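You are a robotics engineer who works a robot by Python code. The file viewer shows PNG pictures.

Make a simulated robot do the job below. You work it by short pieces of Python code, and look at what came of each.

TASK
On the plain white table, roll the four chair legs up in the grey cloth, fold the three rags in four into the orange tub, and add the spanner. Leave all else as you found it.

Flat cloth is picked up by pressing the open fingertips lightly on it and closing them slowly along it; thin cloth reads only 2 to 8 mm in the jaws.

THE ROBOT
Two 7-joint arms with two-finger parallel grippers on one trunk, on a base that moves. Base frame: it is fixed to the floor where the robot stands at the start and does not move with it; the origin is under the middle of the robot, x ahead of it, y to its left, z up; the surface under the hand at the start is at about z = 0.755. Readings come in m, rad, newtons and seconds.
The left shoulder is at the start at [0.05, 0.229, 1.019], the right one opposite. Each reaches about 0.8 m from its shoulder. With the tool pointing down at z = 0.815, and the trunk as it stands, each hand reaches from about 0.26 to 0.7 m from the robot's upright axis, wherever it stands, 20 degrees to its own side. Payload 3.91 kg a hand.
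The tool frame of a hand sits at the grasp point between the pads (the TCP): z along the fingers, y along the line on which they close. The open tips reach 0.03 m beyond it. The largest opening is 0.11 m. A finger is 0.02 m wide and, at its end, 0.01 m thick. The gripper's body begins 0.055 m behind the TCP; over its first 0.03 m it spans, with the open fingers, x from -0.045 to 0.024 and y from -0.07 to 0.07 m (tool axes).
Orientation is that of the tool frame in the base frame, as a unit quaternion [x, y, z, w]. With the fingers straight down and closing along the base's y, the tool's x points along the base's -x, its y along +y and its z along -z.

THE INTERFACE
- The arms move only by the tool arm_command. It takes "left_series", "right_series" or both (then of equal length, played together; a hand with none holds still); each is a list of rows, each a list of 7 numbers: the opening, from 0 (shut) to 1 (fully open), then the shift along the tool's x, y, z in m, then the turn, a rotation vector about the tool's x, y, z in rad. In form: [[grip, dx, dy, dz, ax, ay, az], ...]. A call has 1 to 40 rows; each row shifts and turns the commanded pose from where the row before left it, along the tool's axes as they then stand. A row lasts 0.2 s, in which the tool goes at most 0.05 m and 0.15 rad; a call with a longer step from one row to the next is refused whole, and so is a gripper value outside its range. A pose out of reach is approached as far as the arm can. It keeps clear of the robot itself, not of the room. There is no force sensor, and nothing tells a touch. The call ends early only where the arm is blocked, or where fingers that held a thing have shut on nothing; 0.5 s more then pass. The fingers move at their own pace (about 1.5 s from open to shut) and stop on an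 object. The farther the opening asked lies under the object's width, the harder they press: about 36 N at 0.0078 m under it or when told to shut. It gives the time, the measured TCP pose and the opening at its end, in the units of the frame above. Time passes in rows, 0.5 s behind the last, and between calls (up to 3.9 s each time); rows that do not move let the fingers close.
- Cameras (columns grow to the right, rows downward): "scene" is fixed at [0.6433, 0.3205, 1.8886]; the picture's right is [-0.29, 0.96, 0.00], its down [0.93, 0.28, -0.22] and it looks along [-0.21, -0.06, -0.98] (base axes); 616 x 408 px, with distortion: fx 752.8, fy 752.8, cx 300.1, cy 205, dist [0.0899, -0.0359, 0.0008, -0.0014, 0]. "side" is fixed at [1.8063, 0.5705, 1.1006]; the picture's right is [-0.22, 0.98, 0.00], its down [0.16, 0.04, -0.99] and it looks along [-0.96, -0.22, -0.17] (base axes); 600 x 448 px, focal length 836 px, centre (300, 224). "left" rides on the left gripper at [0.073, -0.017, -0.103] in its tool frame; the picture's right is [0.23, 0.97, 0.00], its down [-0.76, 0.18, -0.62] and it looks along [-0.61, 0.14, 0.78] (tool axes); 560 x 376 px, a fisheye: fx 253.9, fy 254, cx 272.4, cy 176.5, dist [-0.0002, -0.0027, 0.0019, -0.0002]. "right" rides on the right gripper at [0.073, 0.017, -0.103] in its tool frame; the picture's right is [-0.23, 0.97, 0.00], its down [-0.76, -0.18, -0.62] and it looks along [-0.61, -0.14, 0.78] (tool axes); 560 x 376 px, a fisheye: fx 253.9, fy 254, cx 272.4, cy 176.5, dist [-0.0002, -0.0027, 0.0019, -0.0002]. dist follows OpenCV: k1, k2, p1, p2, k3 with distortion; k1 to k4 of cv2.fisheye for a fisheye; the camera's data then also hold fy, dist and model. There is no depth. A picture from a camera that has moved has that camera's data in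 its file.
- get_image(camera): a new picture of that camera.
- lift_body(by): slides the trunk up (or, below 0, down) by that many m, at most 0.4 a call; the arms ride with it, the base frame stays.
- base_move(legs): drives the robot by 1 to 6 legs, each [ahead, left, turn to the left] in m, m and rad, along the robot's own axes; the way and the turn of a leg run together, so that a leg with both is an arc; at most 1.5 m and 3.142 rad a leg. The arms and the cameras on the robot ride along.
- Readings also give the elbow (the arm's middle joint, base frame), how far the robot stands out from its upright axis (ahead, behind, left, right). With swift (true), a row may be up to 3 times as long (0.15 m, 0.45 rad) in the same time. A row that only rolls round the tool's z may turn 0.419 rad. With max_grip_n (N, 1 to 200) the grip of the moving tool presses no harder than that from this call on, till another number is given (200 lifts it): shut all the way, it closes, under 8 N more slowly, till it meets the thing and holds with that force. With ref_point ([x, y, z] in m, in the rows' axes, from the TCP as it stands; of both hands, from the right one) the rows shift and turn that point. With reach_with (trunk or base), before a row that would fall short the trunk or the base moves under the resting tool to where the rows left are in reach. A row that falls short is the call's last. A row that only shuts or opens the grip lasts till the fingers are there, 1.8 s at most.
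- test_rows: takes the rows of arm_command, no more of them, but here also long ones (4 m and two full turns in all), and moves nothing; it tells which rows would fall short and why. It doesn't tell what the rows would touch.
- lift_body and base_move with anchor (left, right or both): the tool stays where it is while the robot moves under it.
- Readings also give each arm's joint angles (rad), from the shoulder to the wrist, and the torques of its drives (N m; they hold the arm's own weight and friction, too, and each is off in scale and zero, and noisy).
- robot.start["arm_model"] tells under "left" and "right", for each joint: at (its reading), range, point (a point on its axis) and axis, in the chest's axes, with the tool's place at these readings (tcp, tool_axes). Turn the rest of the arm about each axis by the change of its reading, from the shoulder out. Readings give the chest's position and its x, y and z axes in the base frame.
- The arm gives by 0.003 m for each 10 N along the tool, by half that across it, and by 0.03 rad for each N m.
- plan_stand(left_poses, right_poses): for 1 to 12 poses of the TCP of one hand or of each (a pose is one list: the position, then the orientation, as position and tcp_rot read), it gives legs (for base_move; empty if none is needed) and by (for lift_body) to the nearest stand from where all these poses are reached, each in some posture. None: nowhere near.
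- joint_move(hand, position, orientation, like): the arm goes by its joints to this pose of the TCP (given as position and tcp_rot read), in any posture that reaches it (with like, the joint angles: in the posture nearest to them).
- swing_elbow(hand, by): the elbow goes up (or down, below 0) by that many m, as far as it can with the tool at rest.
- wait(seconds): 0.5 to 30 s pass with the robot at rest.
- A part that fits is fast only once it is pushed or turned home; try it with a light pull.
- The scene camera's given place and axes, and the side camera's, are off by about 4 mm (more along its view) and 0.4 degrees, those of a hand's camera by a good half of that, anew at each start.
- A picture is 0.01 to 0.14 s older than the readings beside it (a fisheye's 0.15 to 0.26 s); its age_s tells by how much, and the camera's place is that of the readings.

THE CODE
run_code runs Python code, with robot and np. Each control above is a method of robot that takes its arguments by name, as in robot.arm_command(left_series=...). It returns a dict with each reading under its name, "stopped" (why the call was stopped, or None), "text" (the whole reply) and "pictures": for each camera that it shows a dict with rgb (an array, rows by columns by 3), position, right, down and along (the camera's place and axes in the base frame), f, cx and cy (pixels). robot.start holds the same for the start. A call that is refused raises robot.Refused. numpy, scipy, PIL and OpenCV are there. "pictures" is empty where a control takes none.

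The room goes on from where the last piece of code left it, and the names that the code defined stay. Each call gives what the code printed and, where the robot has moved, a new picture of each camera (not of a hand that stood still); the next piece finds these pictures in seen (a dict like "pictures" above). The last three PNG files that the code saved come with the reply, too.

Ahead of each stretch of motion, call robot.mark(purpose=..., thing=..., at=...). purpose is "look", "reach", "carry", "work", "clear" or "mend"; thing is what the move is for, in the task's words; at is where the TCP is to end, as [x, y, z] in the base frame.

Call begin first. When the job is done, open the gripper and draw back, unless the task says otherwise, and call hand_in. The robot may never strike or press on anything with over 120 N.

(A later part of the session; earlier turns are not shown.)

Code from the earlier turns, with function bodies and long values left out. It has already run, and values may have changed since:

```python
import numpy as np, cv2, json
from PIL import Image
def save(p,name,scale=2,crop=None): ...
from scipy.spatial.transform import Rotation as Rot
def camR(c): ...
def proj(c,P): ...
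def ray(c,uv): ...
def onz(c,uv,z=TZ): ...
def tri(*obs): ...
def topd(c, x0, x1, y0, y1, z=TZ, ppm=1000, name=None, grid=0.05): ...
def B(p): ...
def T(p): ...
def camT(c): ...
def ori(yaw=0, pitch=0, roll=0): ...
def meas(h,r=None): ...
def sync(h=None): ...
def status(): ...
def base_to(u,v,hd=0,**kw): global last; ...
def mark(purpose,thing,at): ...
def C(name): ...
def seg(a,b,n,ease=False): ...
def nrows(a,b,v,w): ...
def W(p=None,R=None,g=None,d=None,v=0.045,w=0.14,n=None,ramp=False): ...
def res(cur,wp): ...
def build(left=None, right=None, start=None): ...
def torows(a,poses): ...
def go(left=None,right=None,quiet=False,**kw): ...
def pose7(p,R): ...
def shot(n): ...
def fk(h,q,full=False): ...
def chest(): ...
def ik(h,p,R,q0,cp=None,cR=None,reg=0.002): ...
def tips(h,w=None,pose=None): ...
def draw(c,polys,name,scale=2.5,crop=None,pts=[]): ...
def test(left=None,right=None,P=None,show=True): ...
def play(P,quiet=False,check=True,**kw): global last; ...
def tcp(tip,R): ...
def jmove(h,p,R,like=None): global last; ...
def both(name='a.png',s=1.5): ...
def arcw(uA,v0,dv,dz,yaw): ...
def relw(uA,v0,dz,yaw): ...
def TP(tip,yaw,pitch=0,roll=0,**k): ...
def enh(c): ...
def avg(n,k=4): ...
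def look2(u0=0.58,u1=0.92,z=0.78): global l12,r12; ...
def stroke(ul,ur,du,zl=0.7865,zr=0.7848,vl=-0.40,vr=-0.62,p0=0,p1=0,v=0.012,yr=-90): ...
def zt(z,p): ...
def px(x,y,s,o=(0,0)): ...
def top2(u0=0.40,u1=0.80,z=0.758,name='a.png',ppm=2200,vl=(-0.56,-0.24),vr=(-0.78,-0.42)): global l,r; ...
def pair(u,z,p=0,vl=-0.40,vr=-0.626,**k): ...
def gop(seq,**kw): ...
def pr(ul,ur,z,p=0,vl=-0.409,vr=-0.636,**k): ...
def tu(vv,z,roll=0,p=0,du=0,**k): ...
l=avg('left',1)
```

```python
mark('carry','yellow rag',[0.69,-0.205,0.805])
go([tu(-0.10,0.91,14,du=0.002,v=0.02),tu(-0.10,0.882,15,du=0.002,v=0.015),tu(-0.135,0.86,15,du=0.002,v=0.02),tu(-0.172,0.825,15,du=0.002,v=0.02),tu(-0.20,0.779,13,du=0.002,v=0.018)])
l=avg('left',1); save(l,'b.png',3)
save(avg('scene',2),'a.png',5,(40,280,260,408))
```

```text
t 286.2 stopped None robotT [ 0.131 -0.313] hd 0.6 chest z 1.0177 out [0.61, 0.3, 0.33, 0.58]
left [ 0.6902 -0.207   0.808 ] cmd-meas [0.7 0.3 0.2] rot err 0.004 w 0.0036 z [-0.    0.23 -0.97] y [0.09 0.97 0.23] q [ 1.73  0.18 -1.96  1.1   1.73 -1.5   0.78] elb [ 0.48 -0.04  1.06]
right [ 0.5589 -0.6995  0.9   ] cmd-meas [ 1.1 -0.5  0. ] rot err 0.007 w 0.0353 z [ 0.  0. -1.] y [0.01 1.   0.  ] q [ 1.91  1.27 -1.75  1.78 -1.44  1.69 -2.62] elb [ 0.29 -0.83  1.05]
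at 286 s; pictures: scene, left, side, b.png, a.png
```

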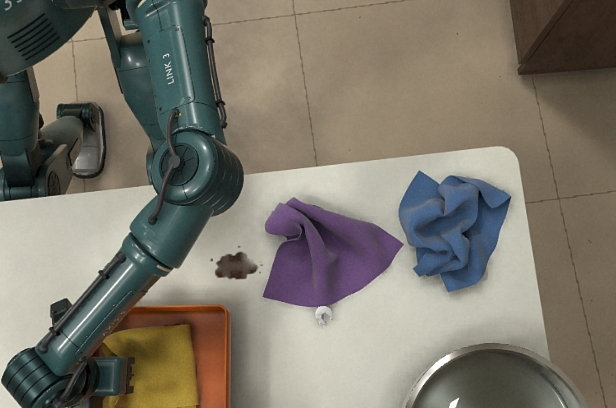

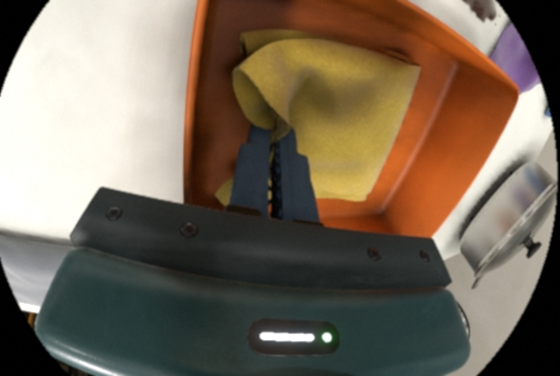

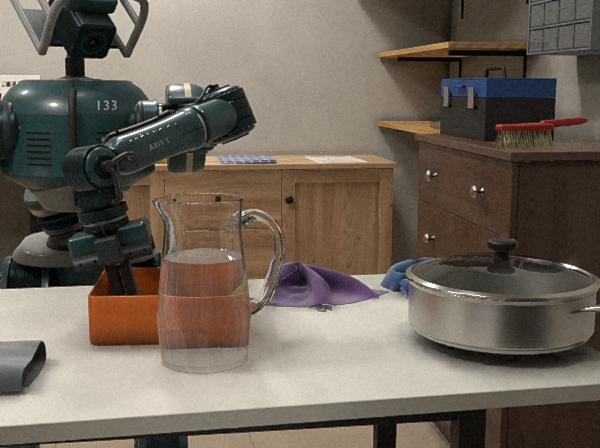

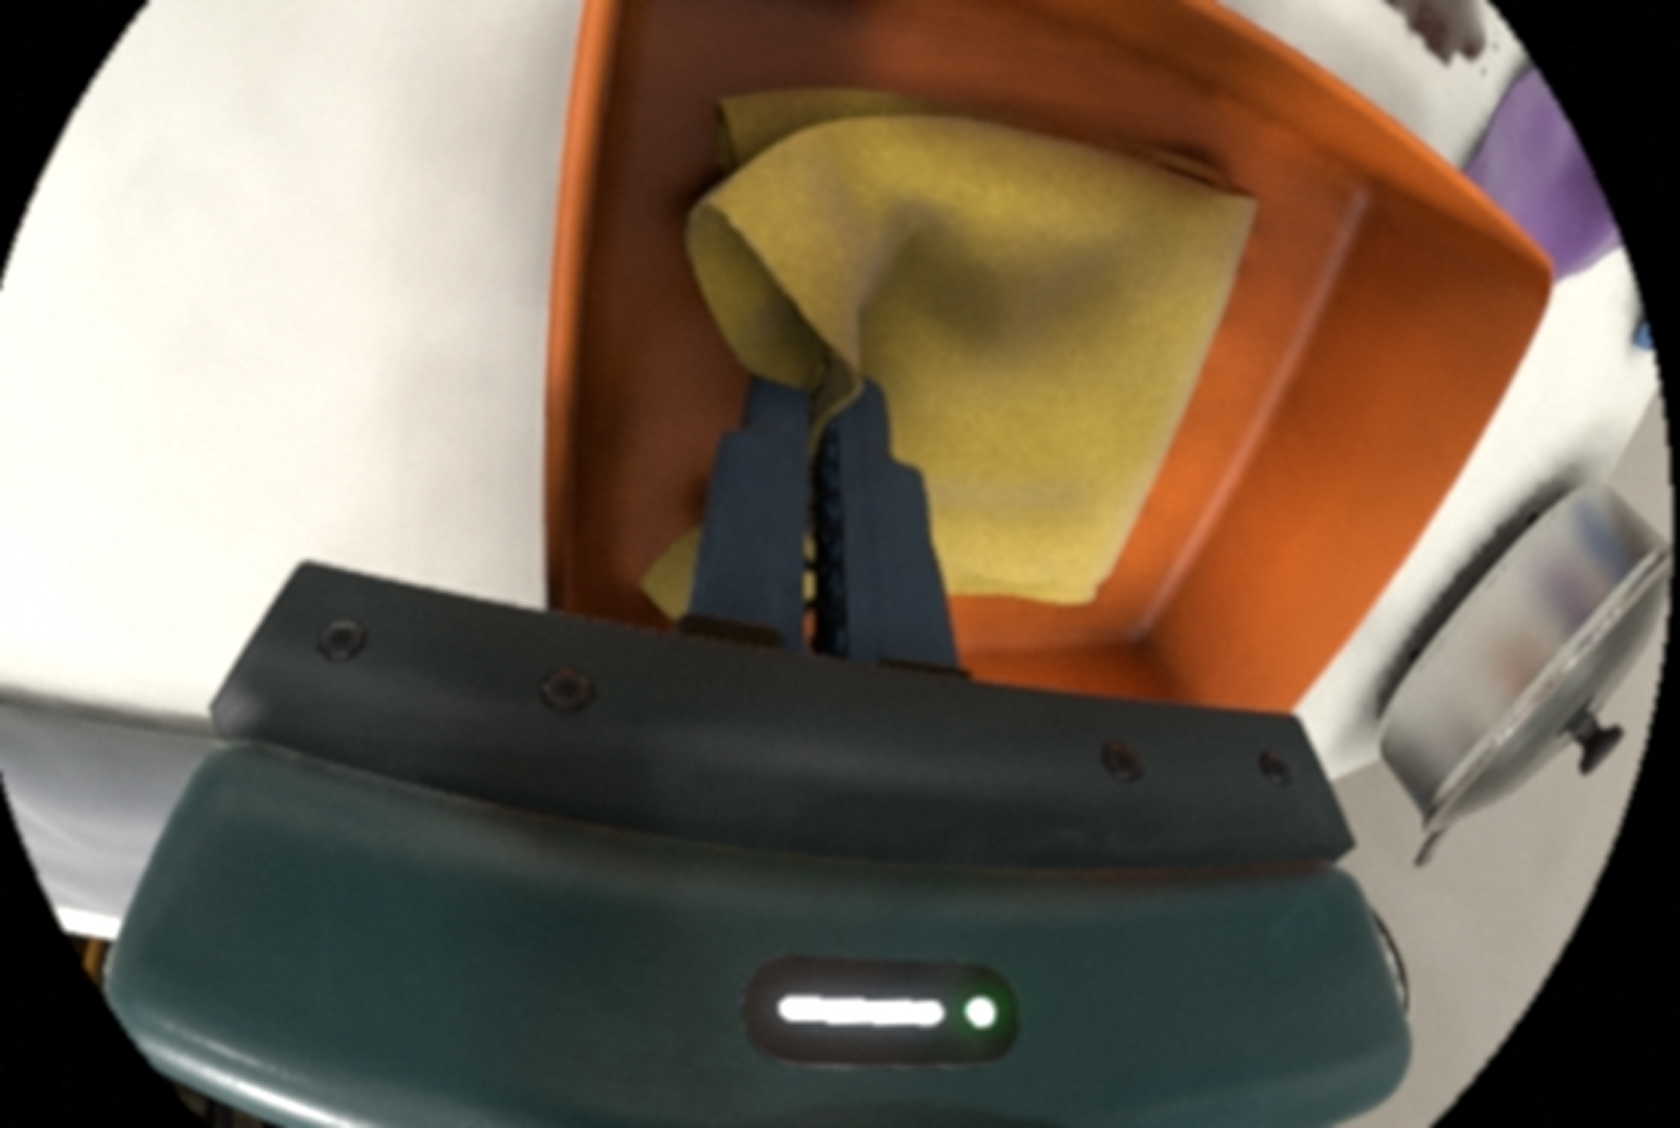

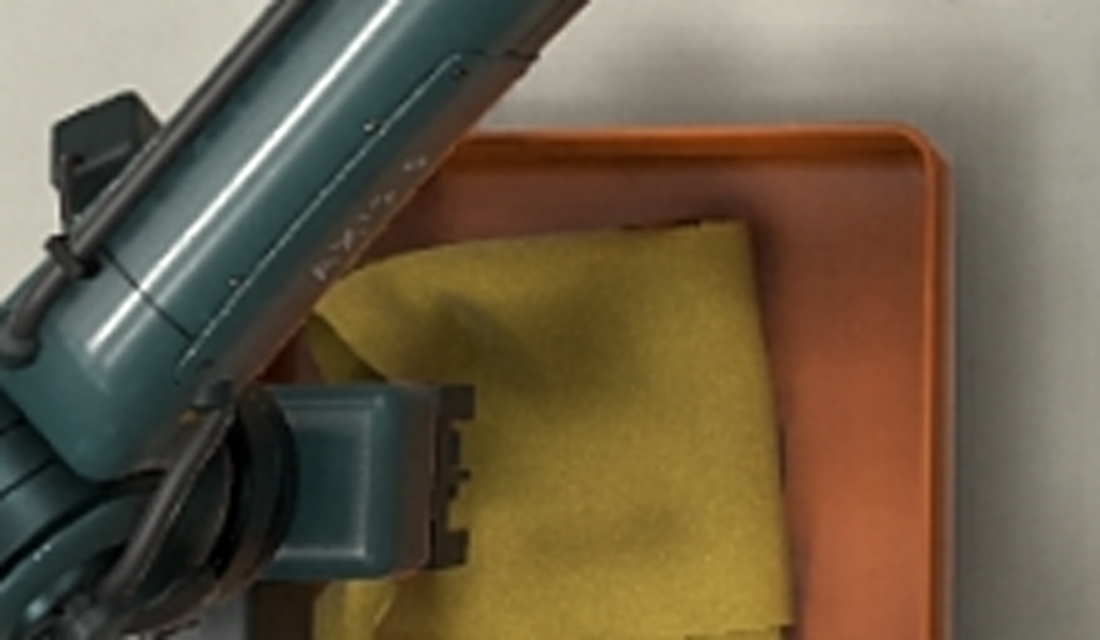

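```python
mark('clear','yellow rag',[0.66,-0.17,0.93])
go([tu(-0.185,0.773,10,du=0.002,v=0.01),tu(-0.197,0.775,3,du=0.002,g=0.45,n=4,ramp=True),tu(-0.202,0.80,0,du=0.002,v=0.02),tu(-0.195,0.87,0,du=0.002,v=0.035)])
l=avg('left',1); save(l,'b.png',3)
topd(avg('left',2),0.59,0.80,-0.28,-0.04,z=0.768,ppm=4000,grid=0.02,name='a.png')
```

```text
t 289.0 stopped None robotT [ 0.131 -0.314] hd 0.6 chest z 1.0167 out [0.61, 0.3, 0.38, 0.58]
left [ 0.6897 -0.1948  0.9004] cmd-meas [ 1.7 -0.2 -0.4] rot err 0.005 w 0.0491 z [ 0.  0. -1.] y [0.08 1.   0.  ] q [ 1.85  0.34 -1.82  1.17  1.87 -1.54  0.7 ] elb [0.46 0.   1.09]
right [ 0.5589 -0.6995  0.9002] cmd-meas [ 1.1 -0.5 -0.2] rot err 0.007 w 0.0353 z [ 0.  0. -1.] y [0.01 1.   0.  ] q [ 1.91  1.27 -1.75  1.78 -1.44  1.69 -2.62] elb [ 0.29 -0.83  1.05]
at 289 s; pictures: scene, left, side, b.png, a.png
```

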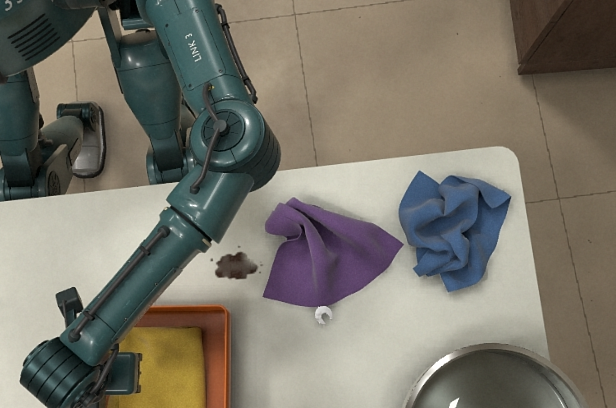

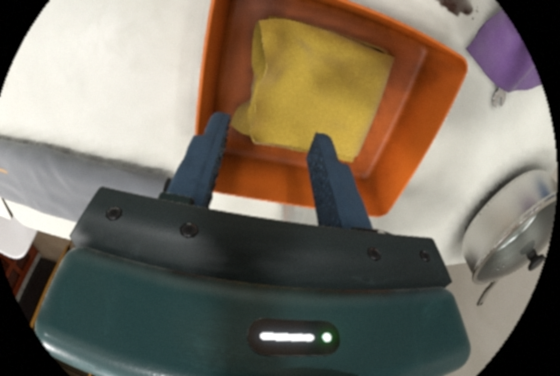

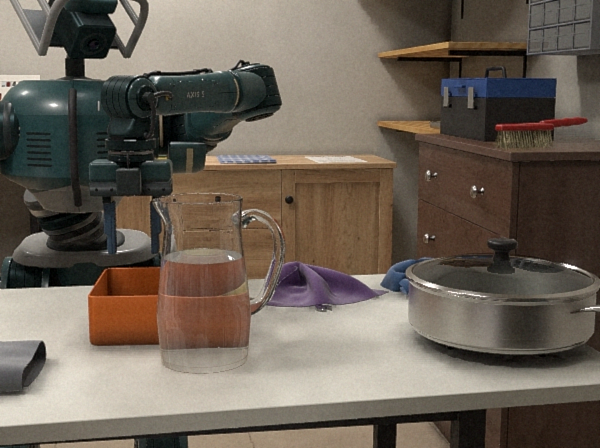

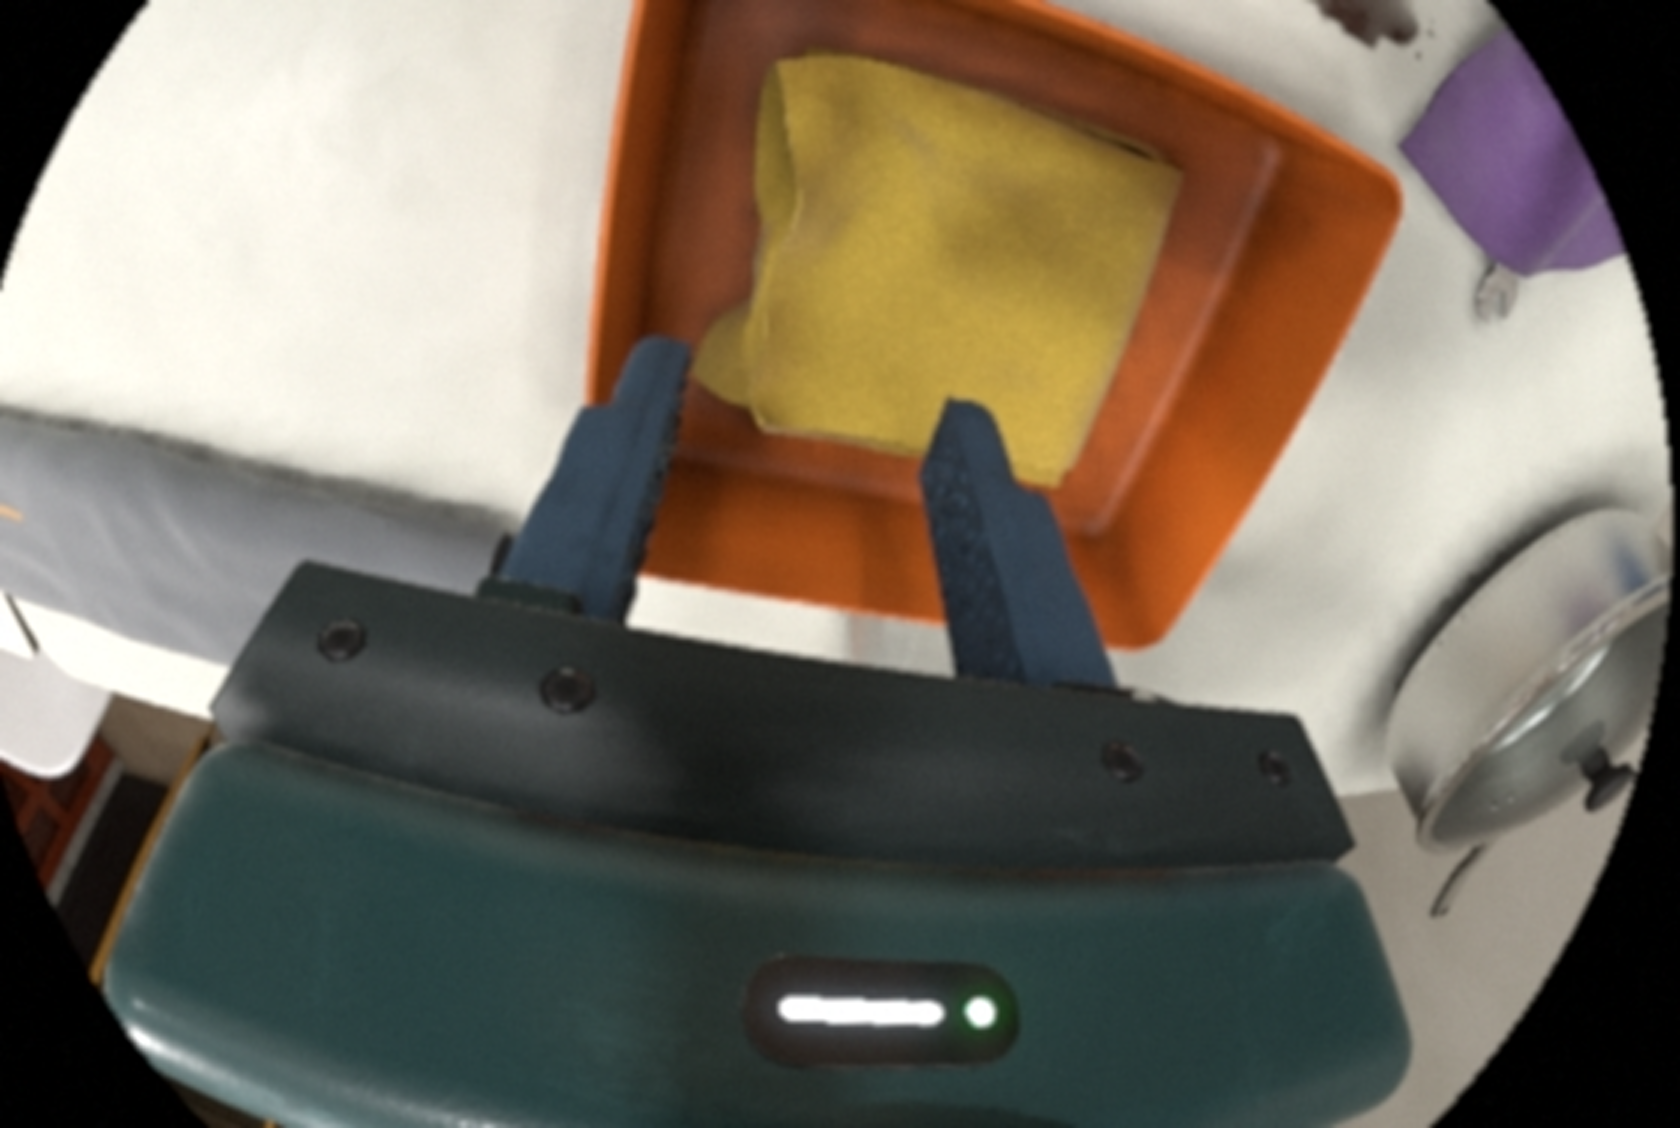

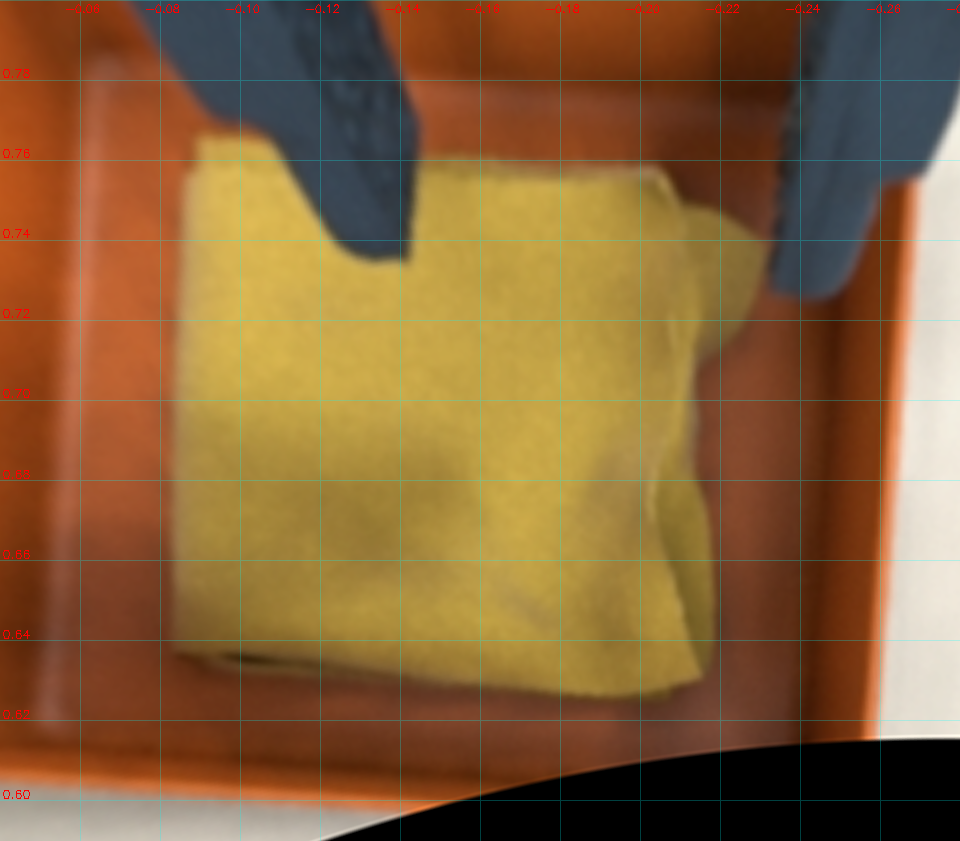

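```python
sc=avg('scene',6); sd=avg('side',3)
topd(sc,0.40,0.68,-0.08,0.42,z=0.757,ppm=3200,grid=0.02,name='a.png')
for z in (0,0.45,0.9): print(z,onz(sc,(519,73),z).round(2),onz(sc,(512,5),z).round(2),onz(sc,(600,68),z).round(2))
print('dresser top corners',[onz(sd,q,0.92).round(2) for q in [(417,135),(513,152),(597,148)]])
print('dresser edge',tri((sc,(519,73)),(sd,(514,300))))
save(sd,'b.png',2)
```

```text
0 [0.  0.7 0. ] [-0.19  0.72  0.  ] [0.02 0.92 0.  ]
0.45 [0.17 0.55 0.45] [0.03 0.56 0.45] [0.18 0.71 0.45]
0.9 [0.34 0.39 0.9 ] [0.24 0.4  0.9 ] [0.35 0.5  0.9 ]
dresser top corners [array([-0.95,  0.76,  0.92]), array([-0.19,  0.78,  0.92]), array([-0.28,  1.07,  0.92])]
dresser edge (array([0.2616106 , 0.52797283, 0.63942299]), [0.04996259946700939, 0.049961825005977595])
at 289 s; pictures: a.png, b.png
```

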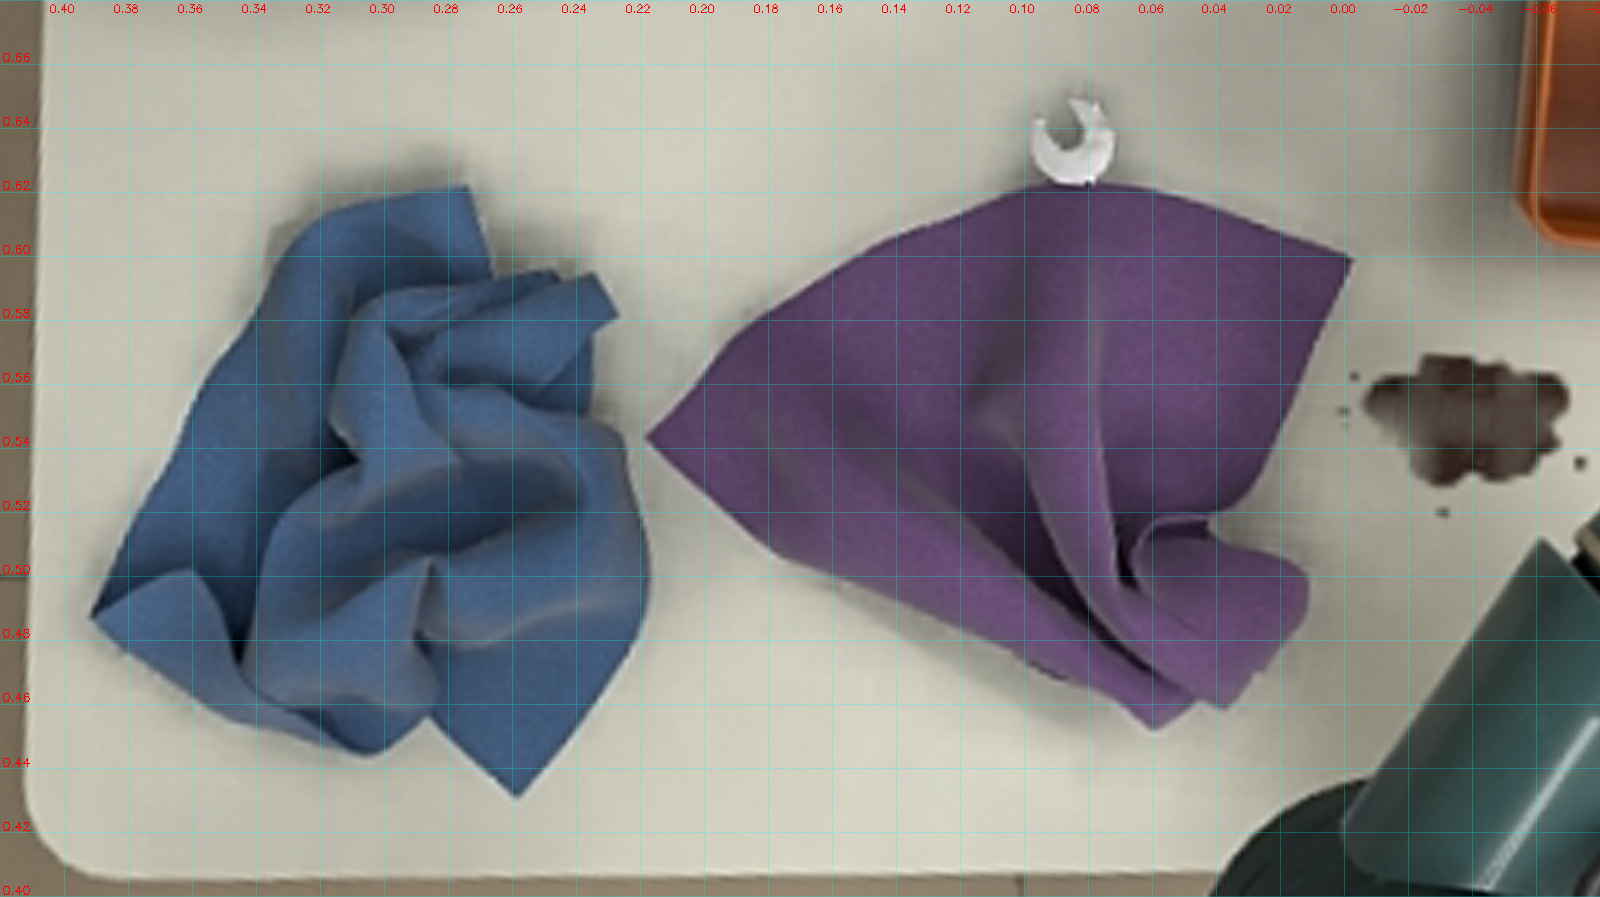

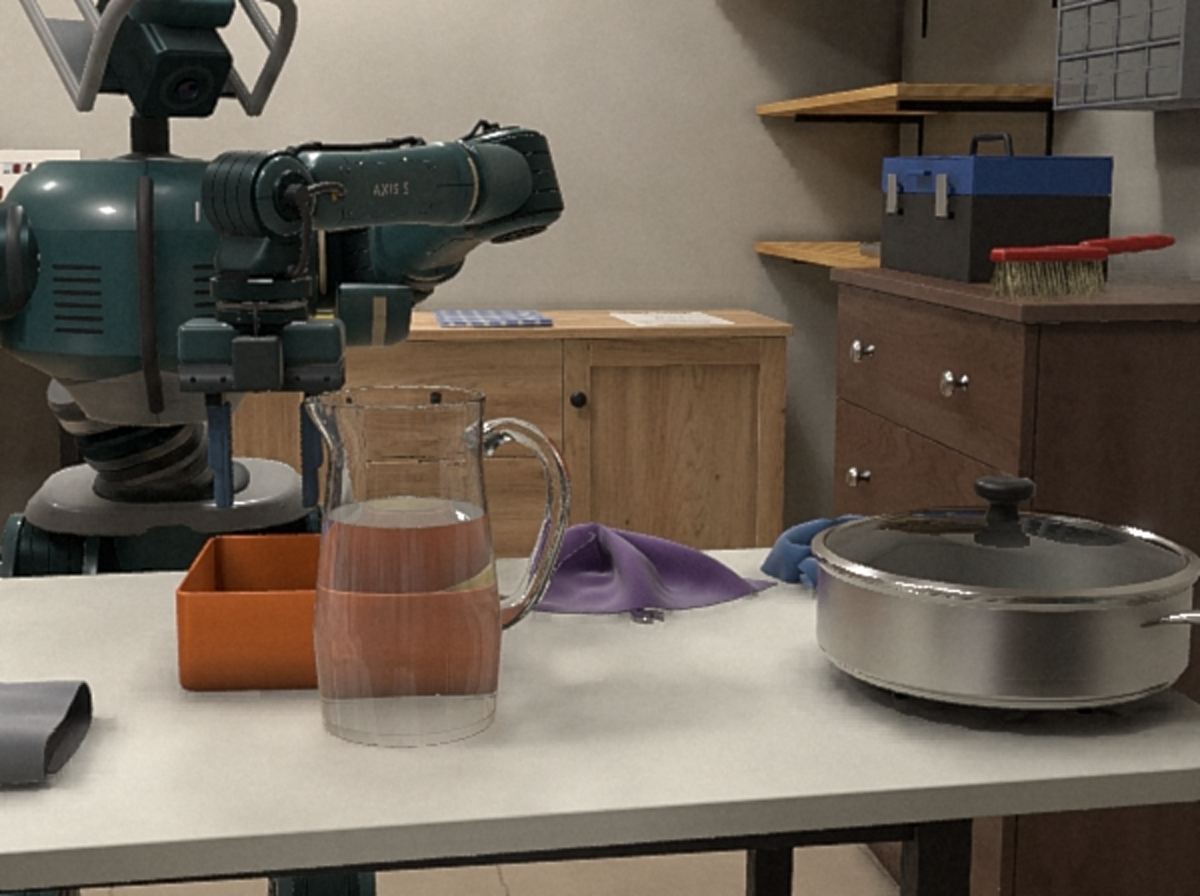

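```python
def Rt(yaw,tilt): return ori(yaw)@Rot.from_euler('x',tilt,degrees=True).as_matrix()   # tilt>0 lowers the +y finger
def TR(tip,R,**k): return W(tcp(tip,R),R,**k)
def pinch_geo(corner,e,n,w=0.036,out=0.006,along=0.013):
    e=np.array(e,float); e/=np.linalg.norm(e); n=np.array(n,float); n/=np.linalg.norm(n)
    o=np.array(corner[:2])+along*e+out*n
    return o-n*w/2, o-n*(w-0.001), np.degrees(np.arctan2(-n[0],n[1]))
cL,fL,yL=pinch_geo((0.545,0.217),(0.76,-0.65),(0.65,0.76))
cR,fR,yR=pinch_geo((0.601,-0.002),(0.35,0.94),(0.94,-0.35))
print(cL,fL,yL,cR,fR,yR)
mark('reach','purple rag',[cL[0],cL[1],0.85])
base_to(0.13,-0.06); status()
wl=[TP([0.62,0.15,0.87],-25,g=0.33),TR([*cL,0.86],Rt(yL,3),v=0.04),TR([*cL,0.82],Rt(yL,3),v=0.03)]
wr=[TP([0.56,-0.22,0.885],-60,g=0.33),TR([cR[0],cR[1]-0.02,0.87],Rt(yR,3),v=0.045),TR([*cR,0.82],Rt(yR,3),v=0.03)]
go(wl,wr)
l,r=avg('left',2),avg('right',2)
a=topd(l,0.48,0.66,0.10,0.28,z=0.757,ppm=4500,grid=0.02); b=topd(r,0.48,0.66,-0.07,0.11,z=0.757,ppm=4500,grid=0.02)
Image.fromarray(np.hstack([a,b])).save('a.png')
draw(l,tips('left'),'b.png',3); draw(r,tips('right'),'c.png',3)
```

```text
[0.5470799  0.19943088] [0.53603045 0.18651152] -40.539151741483444 [0.59429043 0.01437015] [0.57835895 0.02030208] -110.42233302472343
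t 291.9 stopped None robotT [ 0.124 -0.061] hd 0.1 chest z 1.0167 out [0.61, 0.3, 0.38, 0.58]
left [0.6905 0.0554 0.9002] cmd-meas [0. 0. 0.] rot err 0.000 w 0.0491 z [ 0.  0. -1.] y [0.09 1.   0.  ] q [ 1.85  0.34 -1.82  1.17  1.87 -1.54  0.7 ] elb [0.47 0.26 1.09]
right [ 0.5548 -0.4478  0.9002] cmd-meas [0. 0. 0.] rot err 0.000 w 0.0353 z [ 0.  0. -1.] y [0.01 1.   0.  ] q [ 1.91  1.27 -1.75  1.78 -1.44  1.69 -2.62] elb [ 0.28 -0.58  1.05]
t 295.8 stopped None robotT [ 0.124 -0.06 ] hd 0.1 chest z 1.0162 out [0.54, 0.3, 0.55, 0.3]
left [0.548  0.2009 0.8495] cmd-meas [ 0.1 -0.3  0.5] rot err 0.003 w 0.0362 z [-0.03 -0.04 -1.  ] y [ 0.65  0.76 -0.05] q [ 1.87  1.02 -1.86  1.94  1.75 -1.48  0.17] elb [0.35 0.43 1.06]
right [0.5962 0.0144 0.8493] cmd-meas [-0.4 -0.6  0.7] rot err 0.004 w 0.0353 z [-0.05  0.02 -1.  ] y [ 0.94 -0.35 -0.06] q [ 1.8  -0.02 -1.82  1.24 -1.22  1.41 -0.02] elb [ 0.48 -0.26  1.08]
at 296 s; pictures: scene, right, left, side, a.png, b.png, c.png
```

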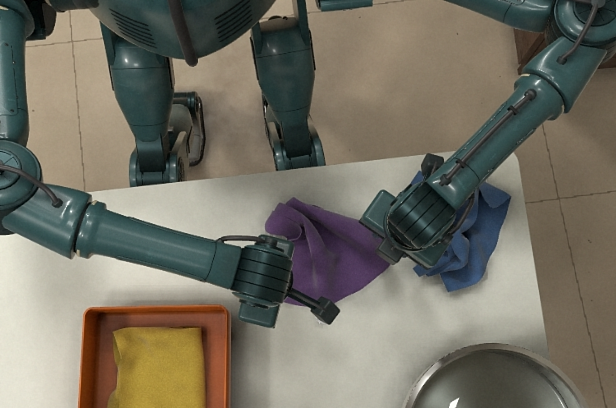

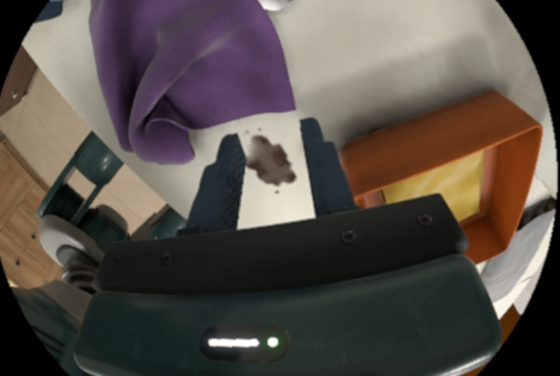

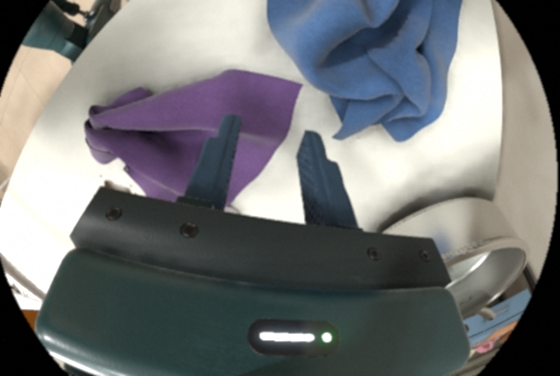

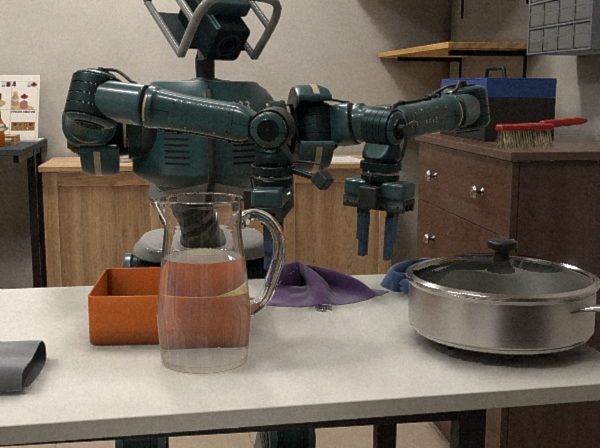

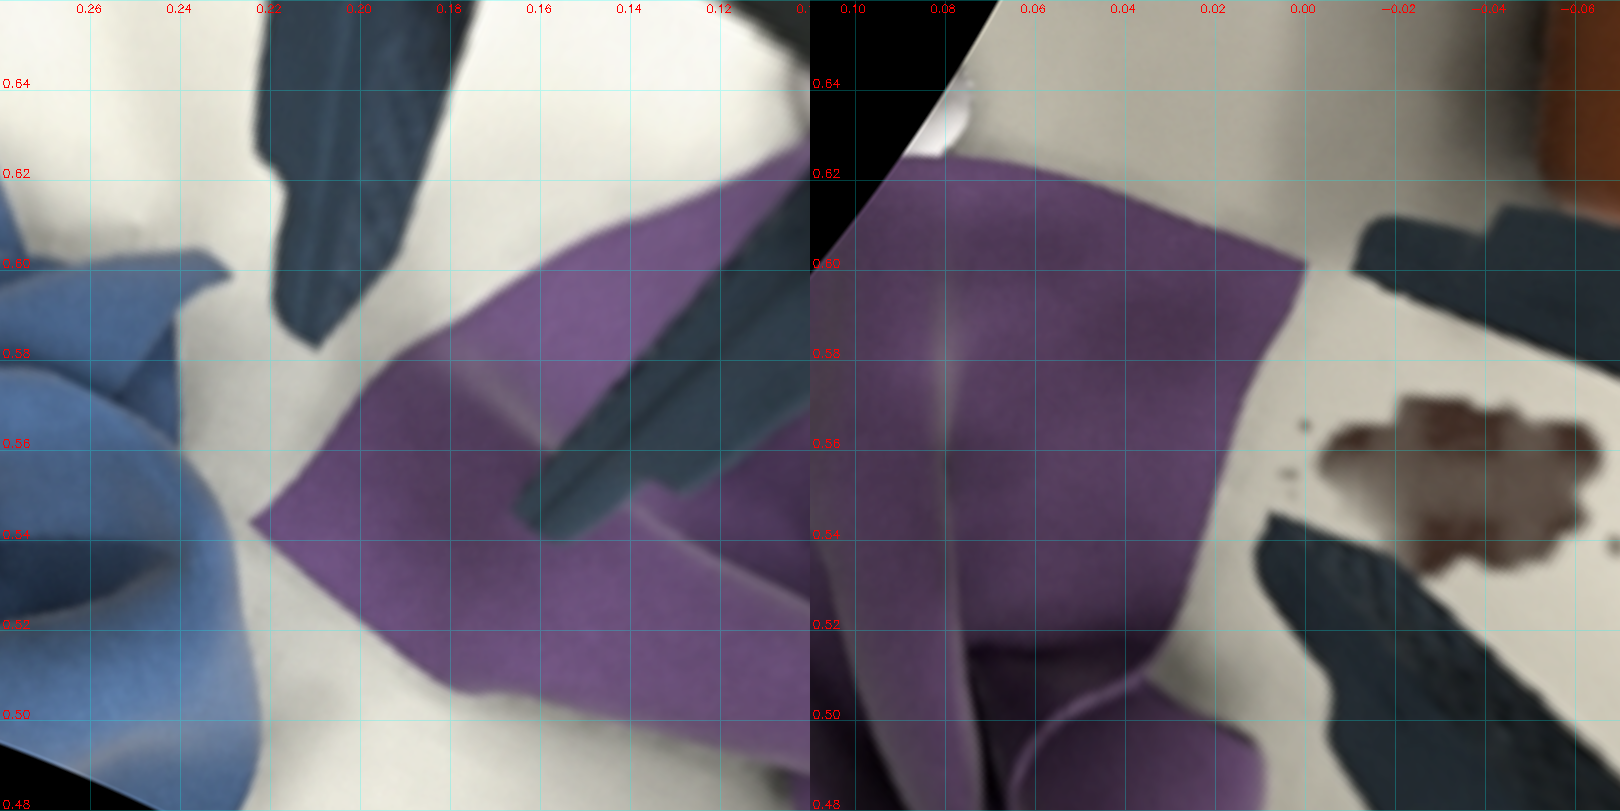

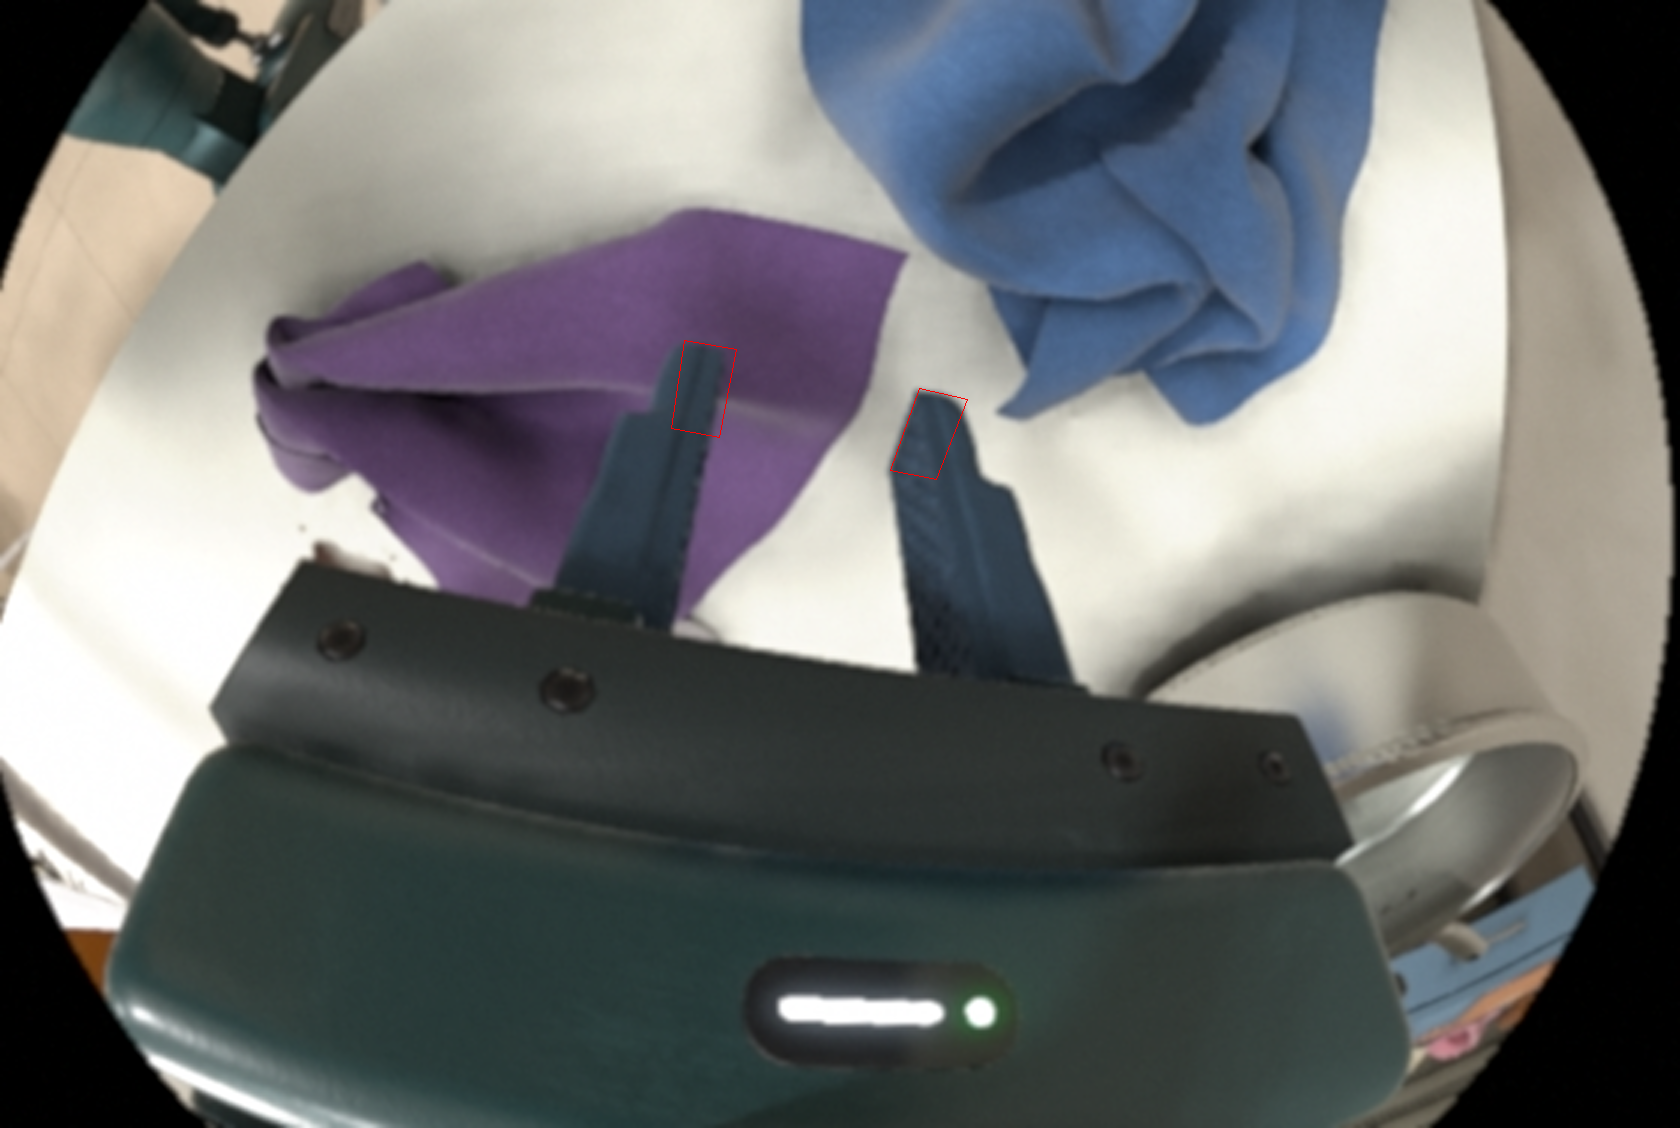

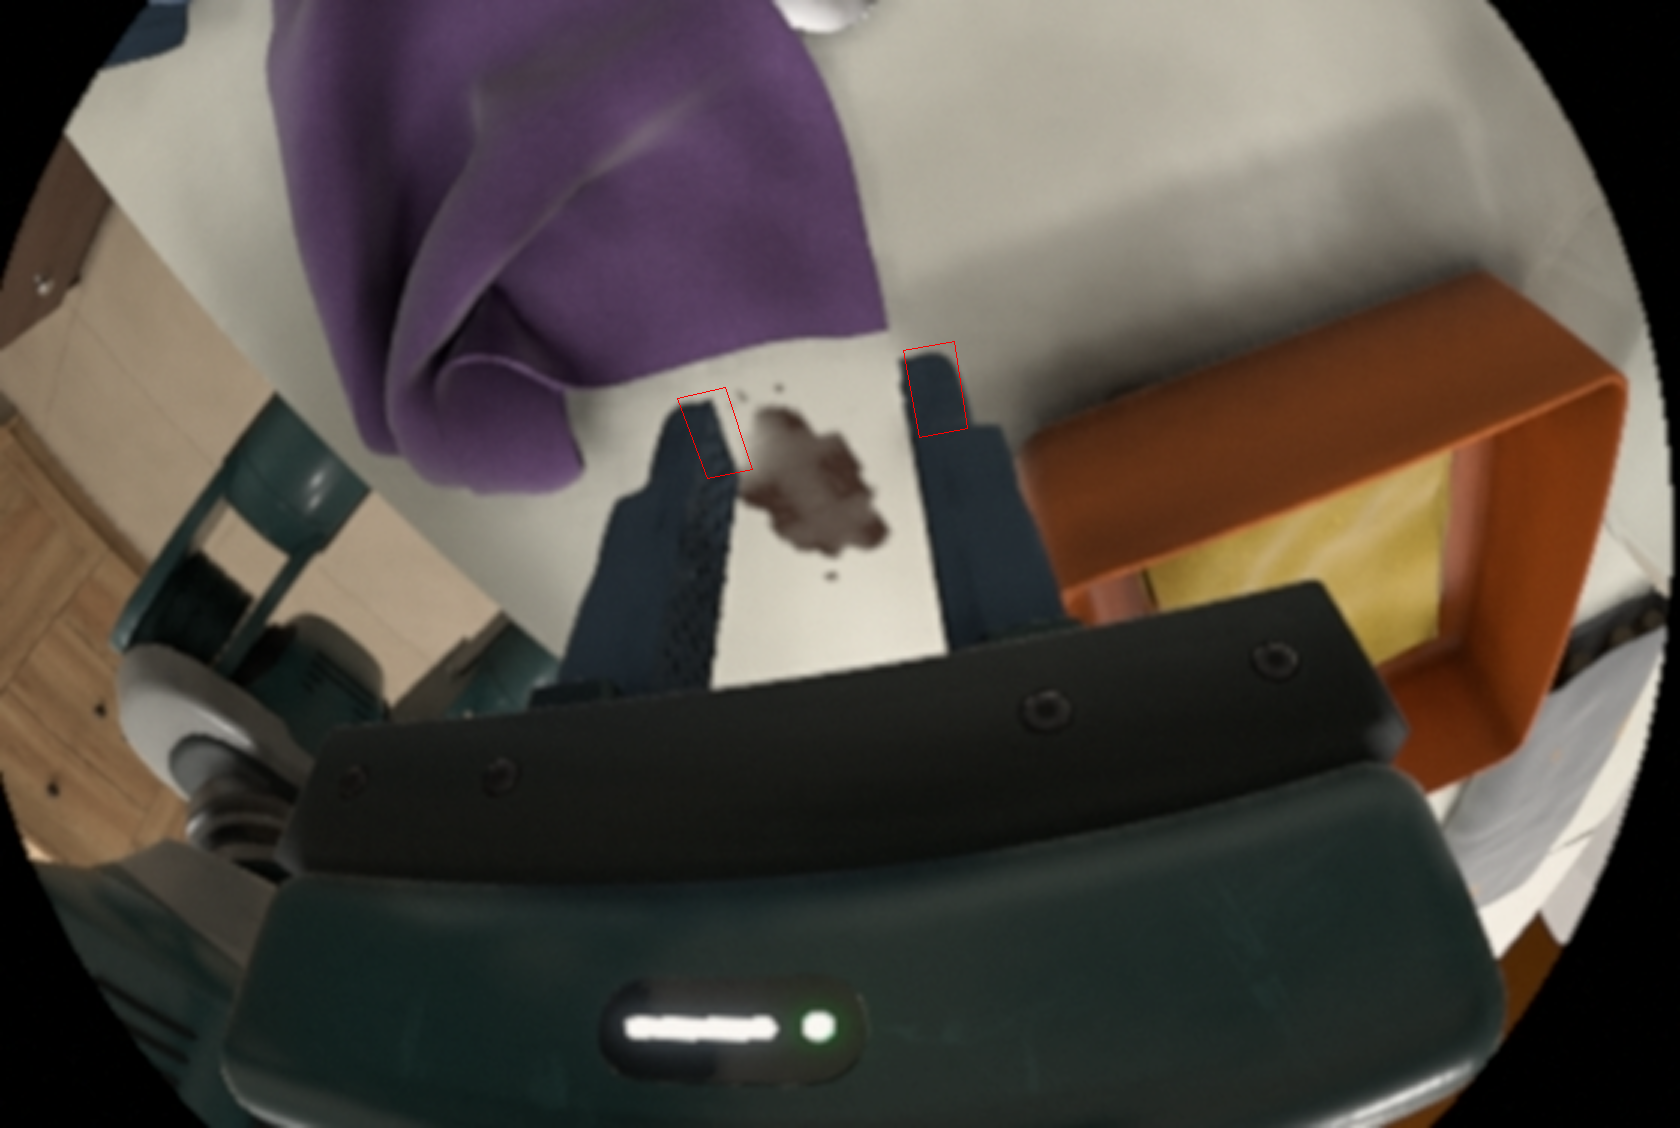

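```python
cL,fL,yL=pinch_geo((0.5445,0.224),(0.76,-0.65),(0.65,0.76),out=0.005,along=0.014)
cR,fR,yR=pinch_geo((0.604,0.001),(0.35,0.94),(0.94,-0.35),out=0.005,along=0.014)
RL,RR=Rt(yL,3),Rt(yR,3)
mark('reach','purple rag',[fL[0],fL[1],0.788])
go([TR([*cL,0.767],RL,v=0.022),TR([*cL,0.7572],RL,v=0.005)],[TR([*cR,0.765],RR,v=0.022),TR([*cR,0.7552],RR,v=0.005)])
l,r=shot('left'),shot('right'); save(np.hstack([l['rgb'][20:220,150:400],r['rgb'][20:220,150:400]]),'a.png',3.5)
```

```text
t 297.0 stopped None robotT [ 0.124 -0.06 ] hd 0.1 chest z 1.0164 out [0.54, 0.3, 0.55, 0.3]
left [0.5478 0.2069 0.7886] cmd-meas [-0.1 -0.7 -1.4] rot err 0.006 w 0.0362 z [-0.03 -0.04 -1.  ] y [ 0.65  0.76 -0.05] q [ 1.74  1.03 -1.9   1.93  1.63 -1.36  0.17] elb [0.35 0.43 1.04]
right [0.5985 0.019  0.7865] cmd-meas [-0.3 -0.9 -1.3] rot err 0.004 w 0.0353 z [-0.05  0.02 -1.  ] y [ 0.94 -0.35 -0.05] q [ 1.69 -0.05 -1.88  1.2  -1.29  1.32 -0.02] elb [ 0.49 -0.25  1.05]
at 297 s; pictures: scene, right, left, side, a.png
```

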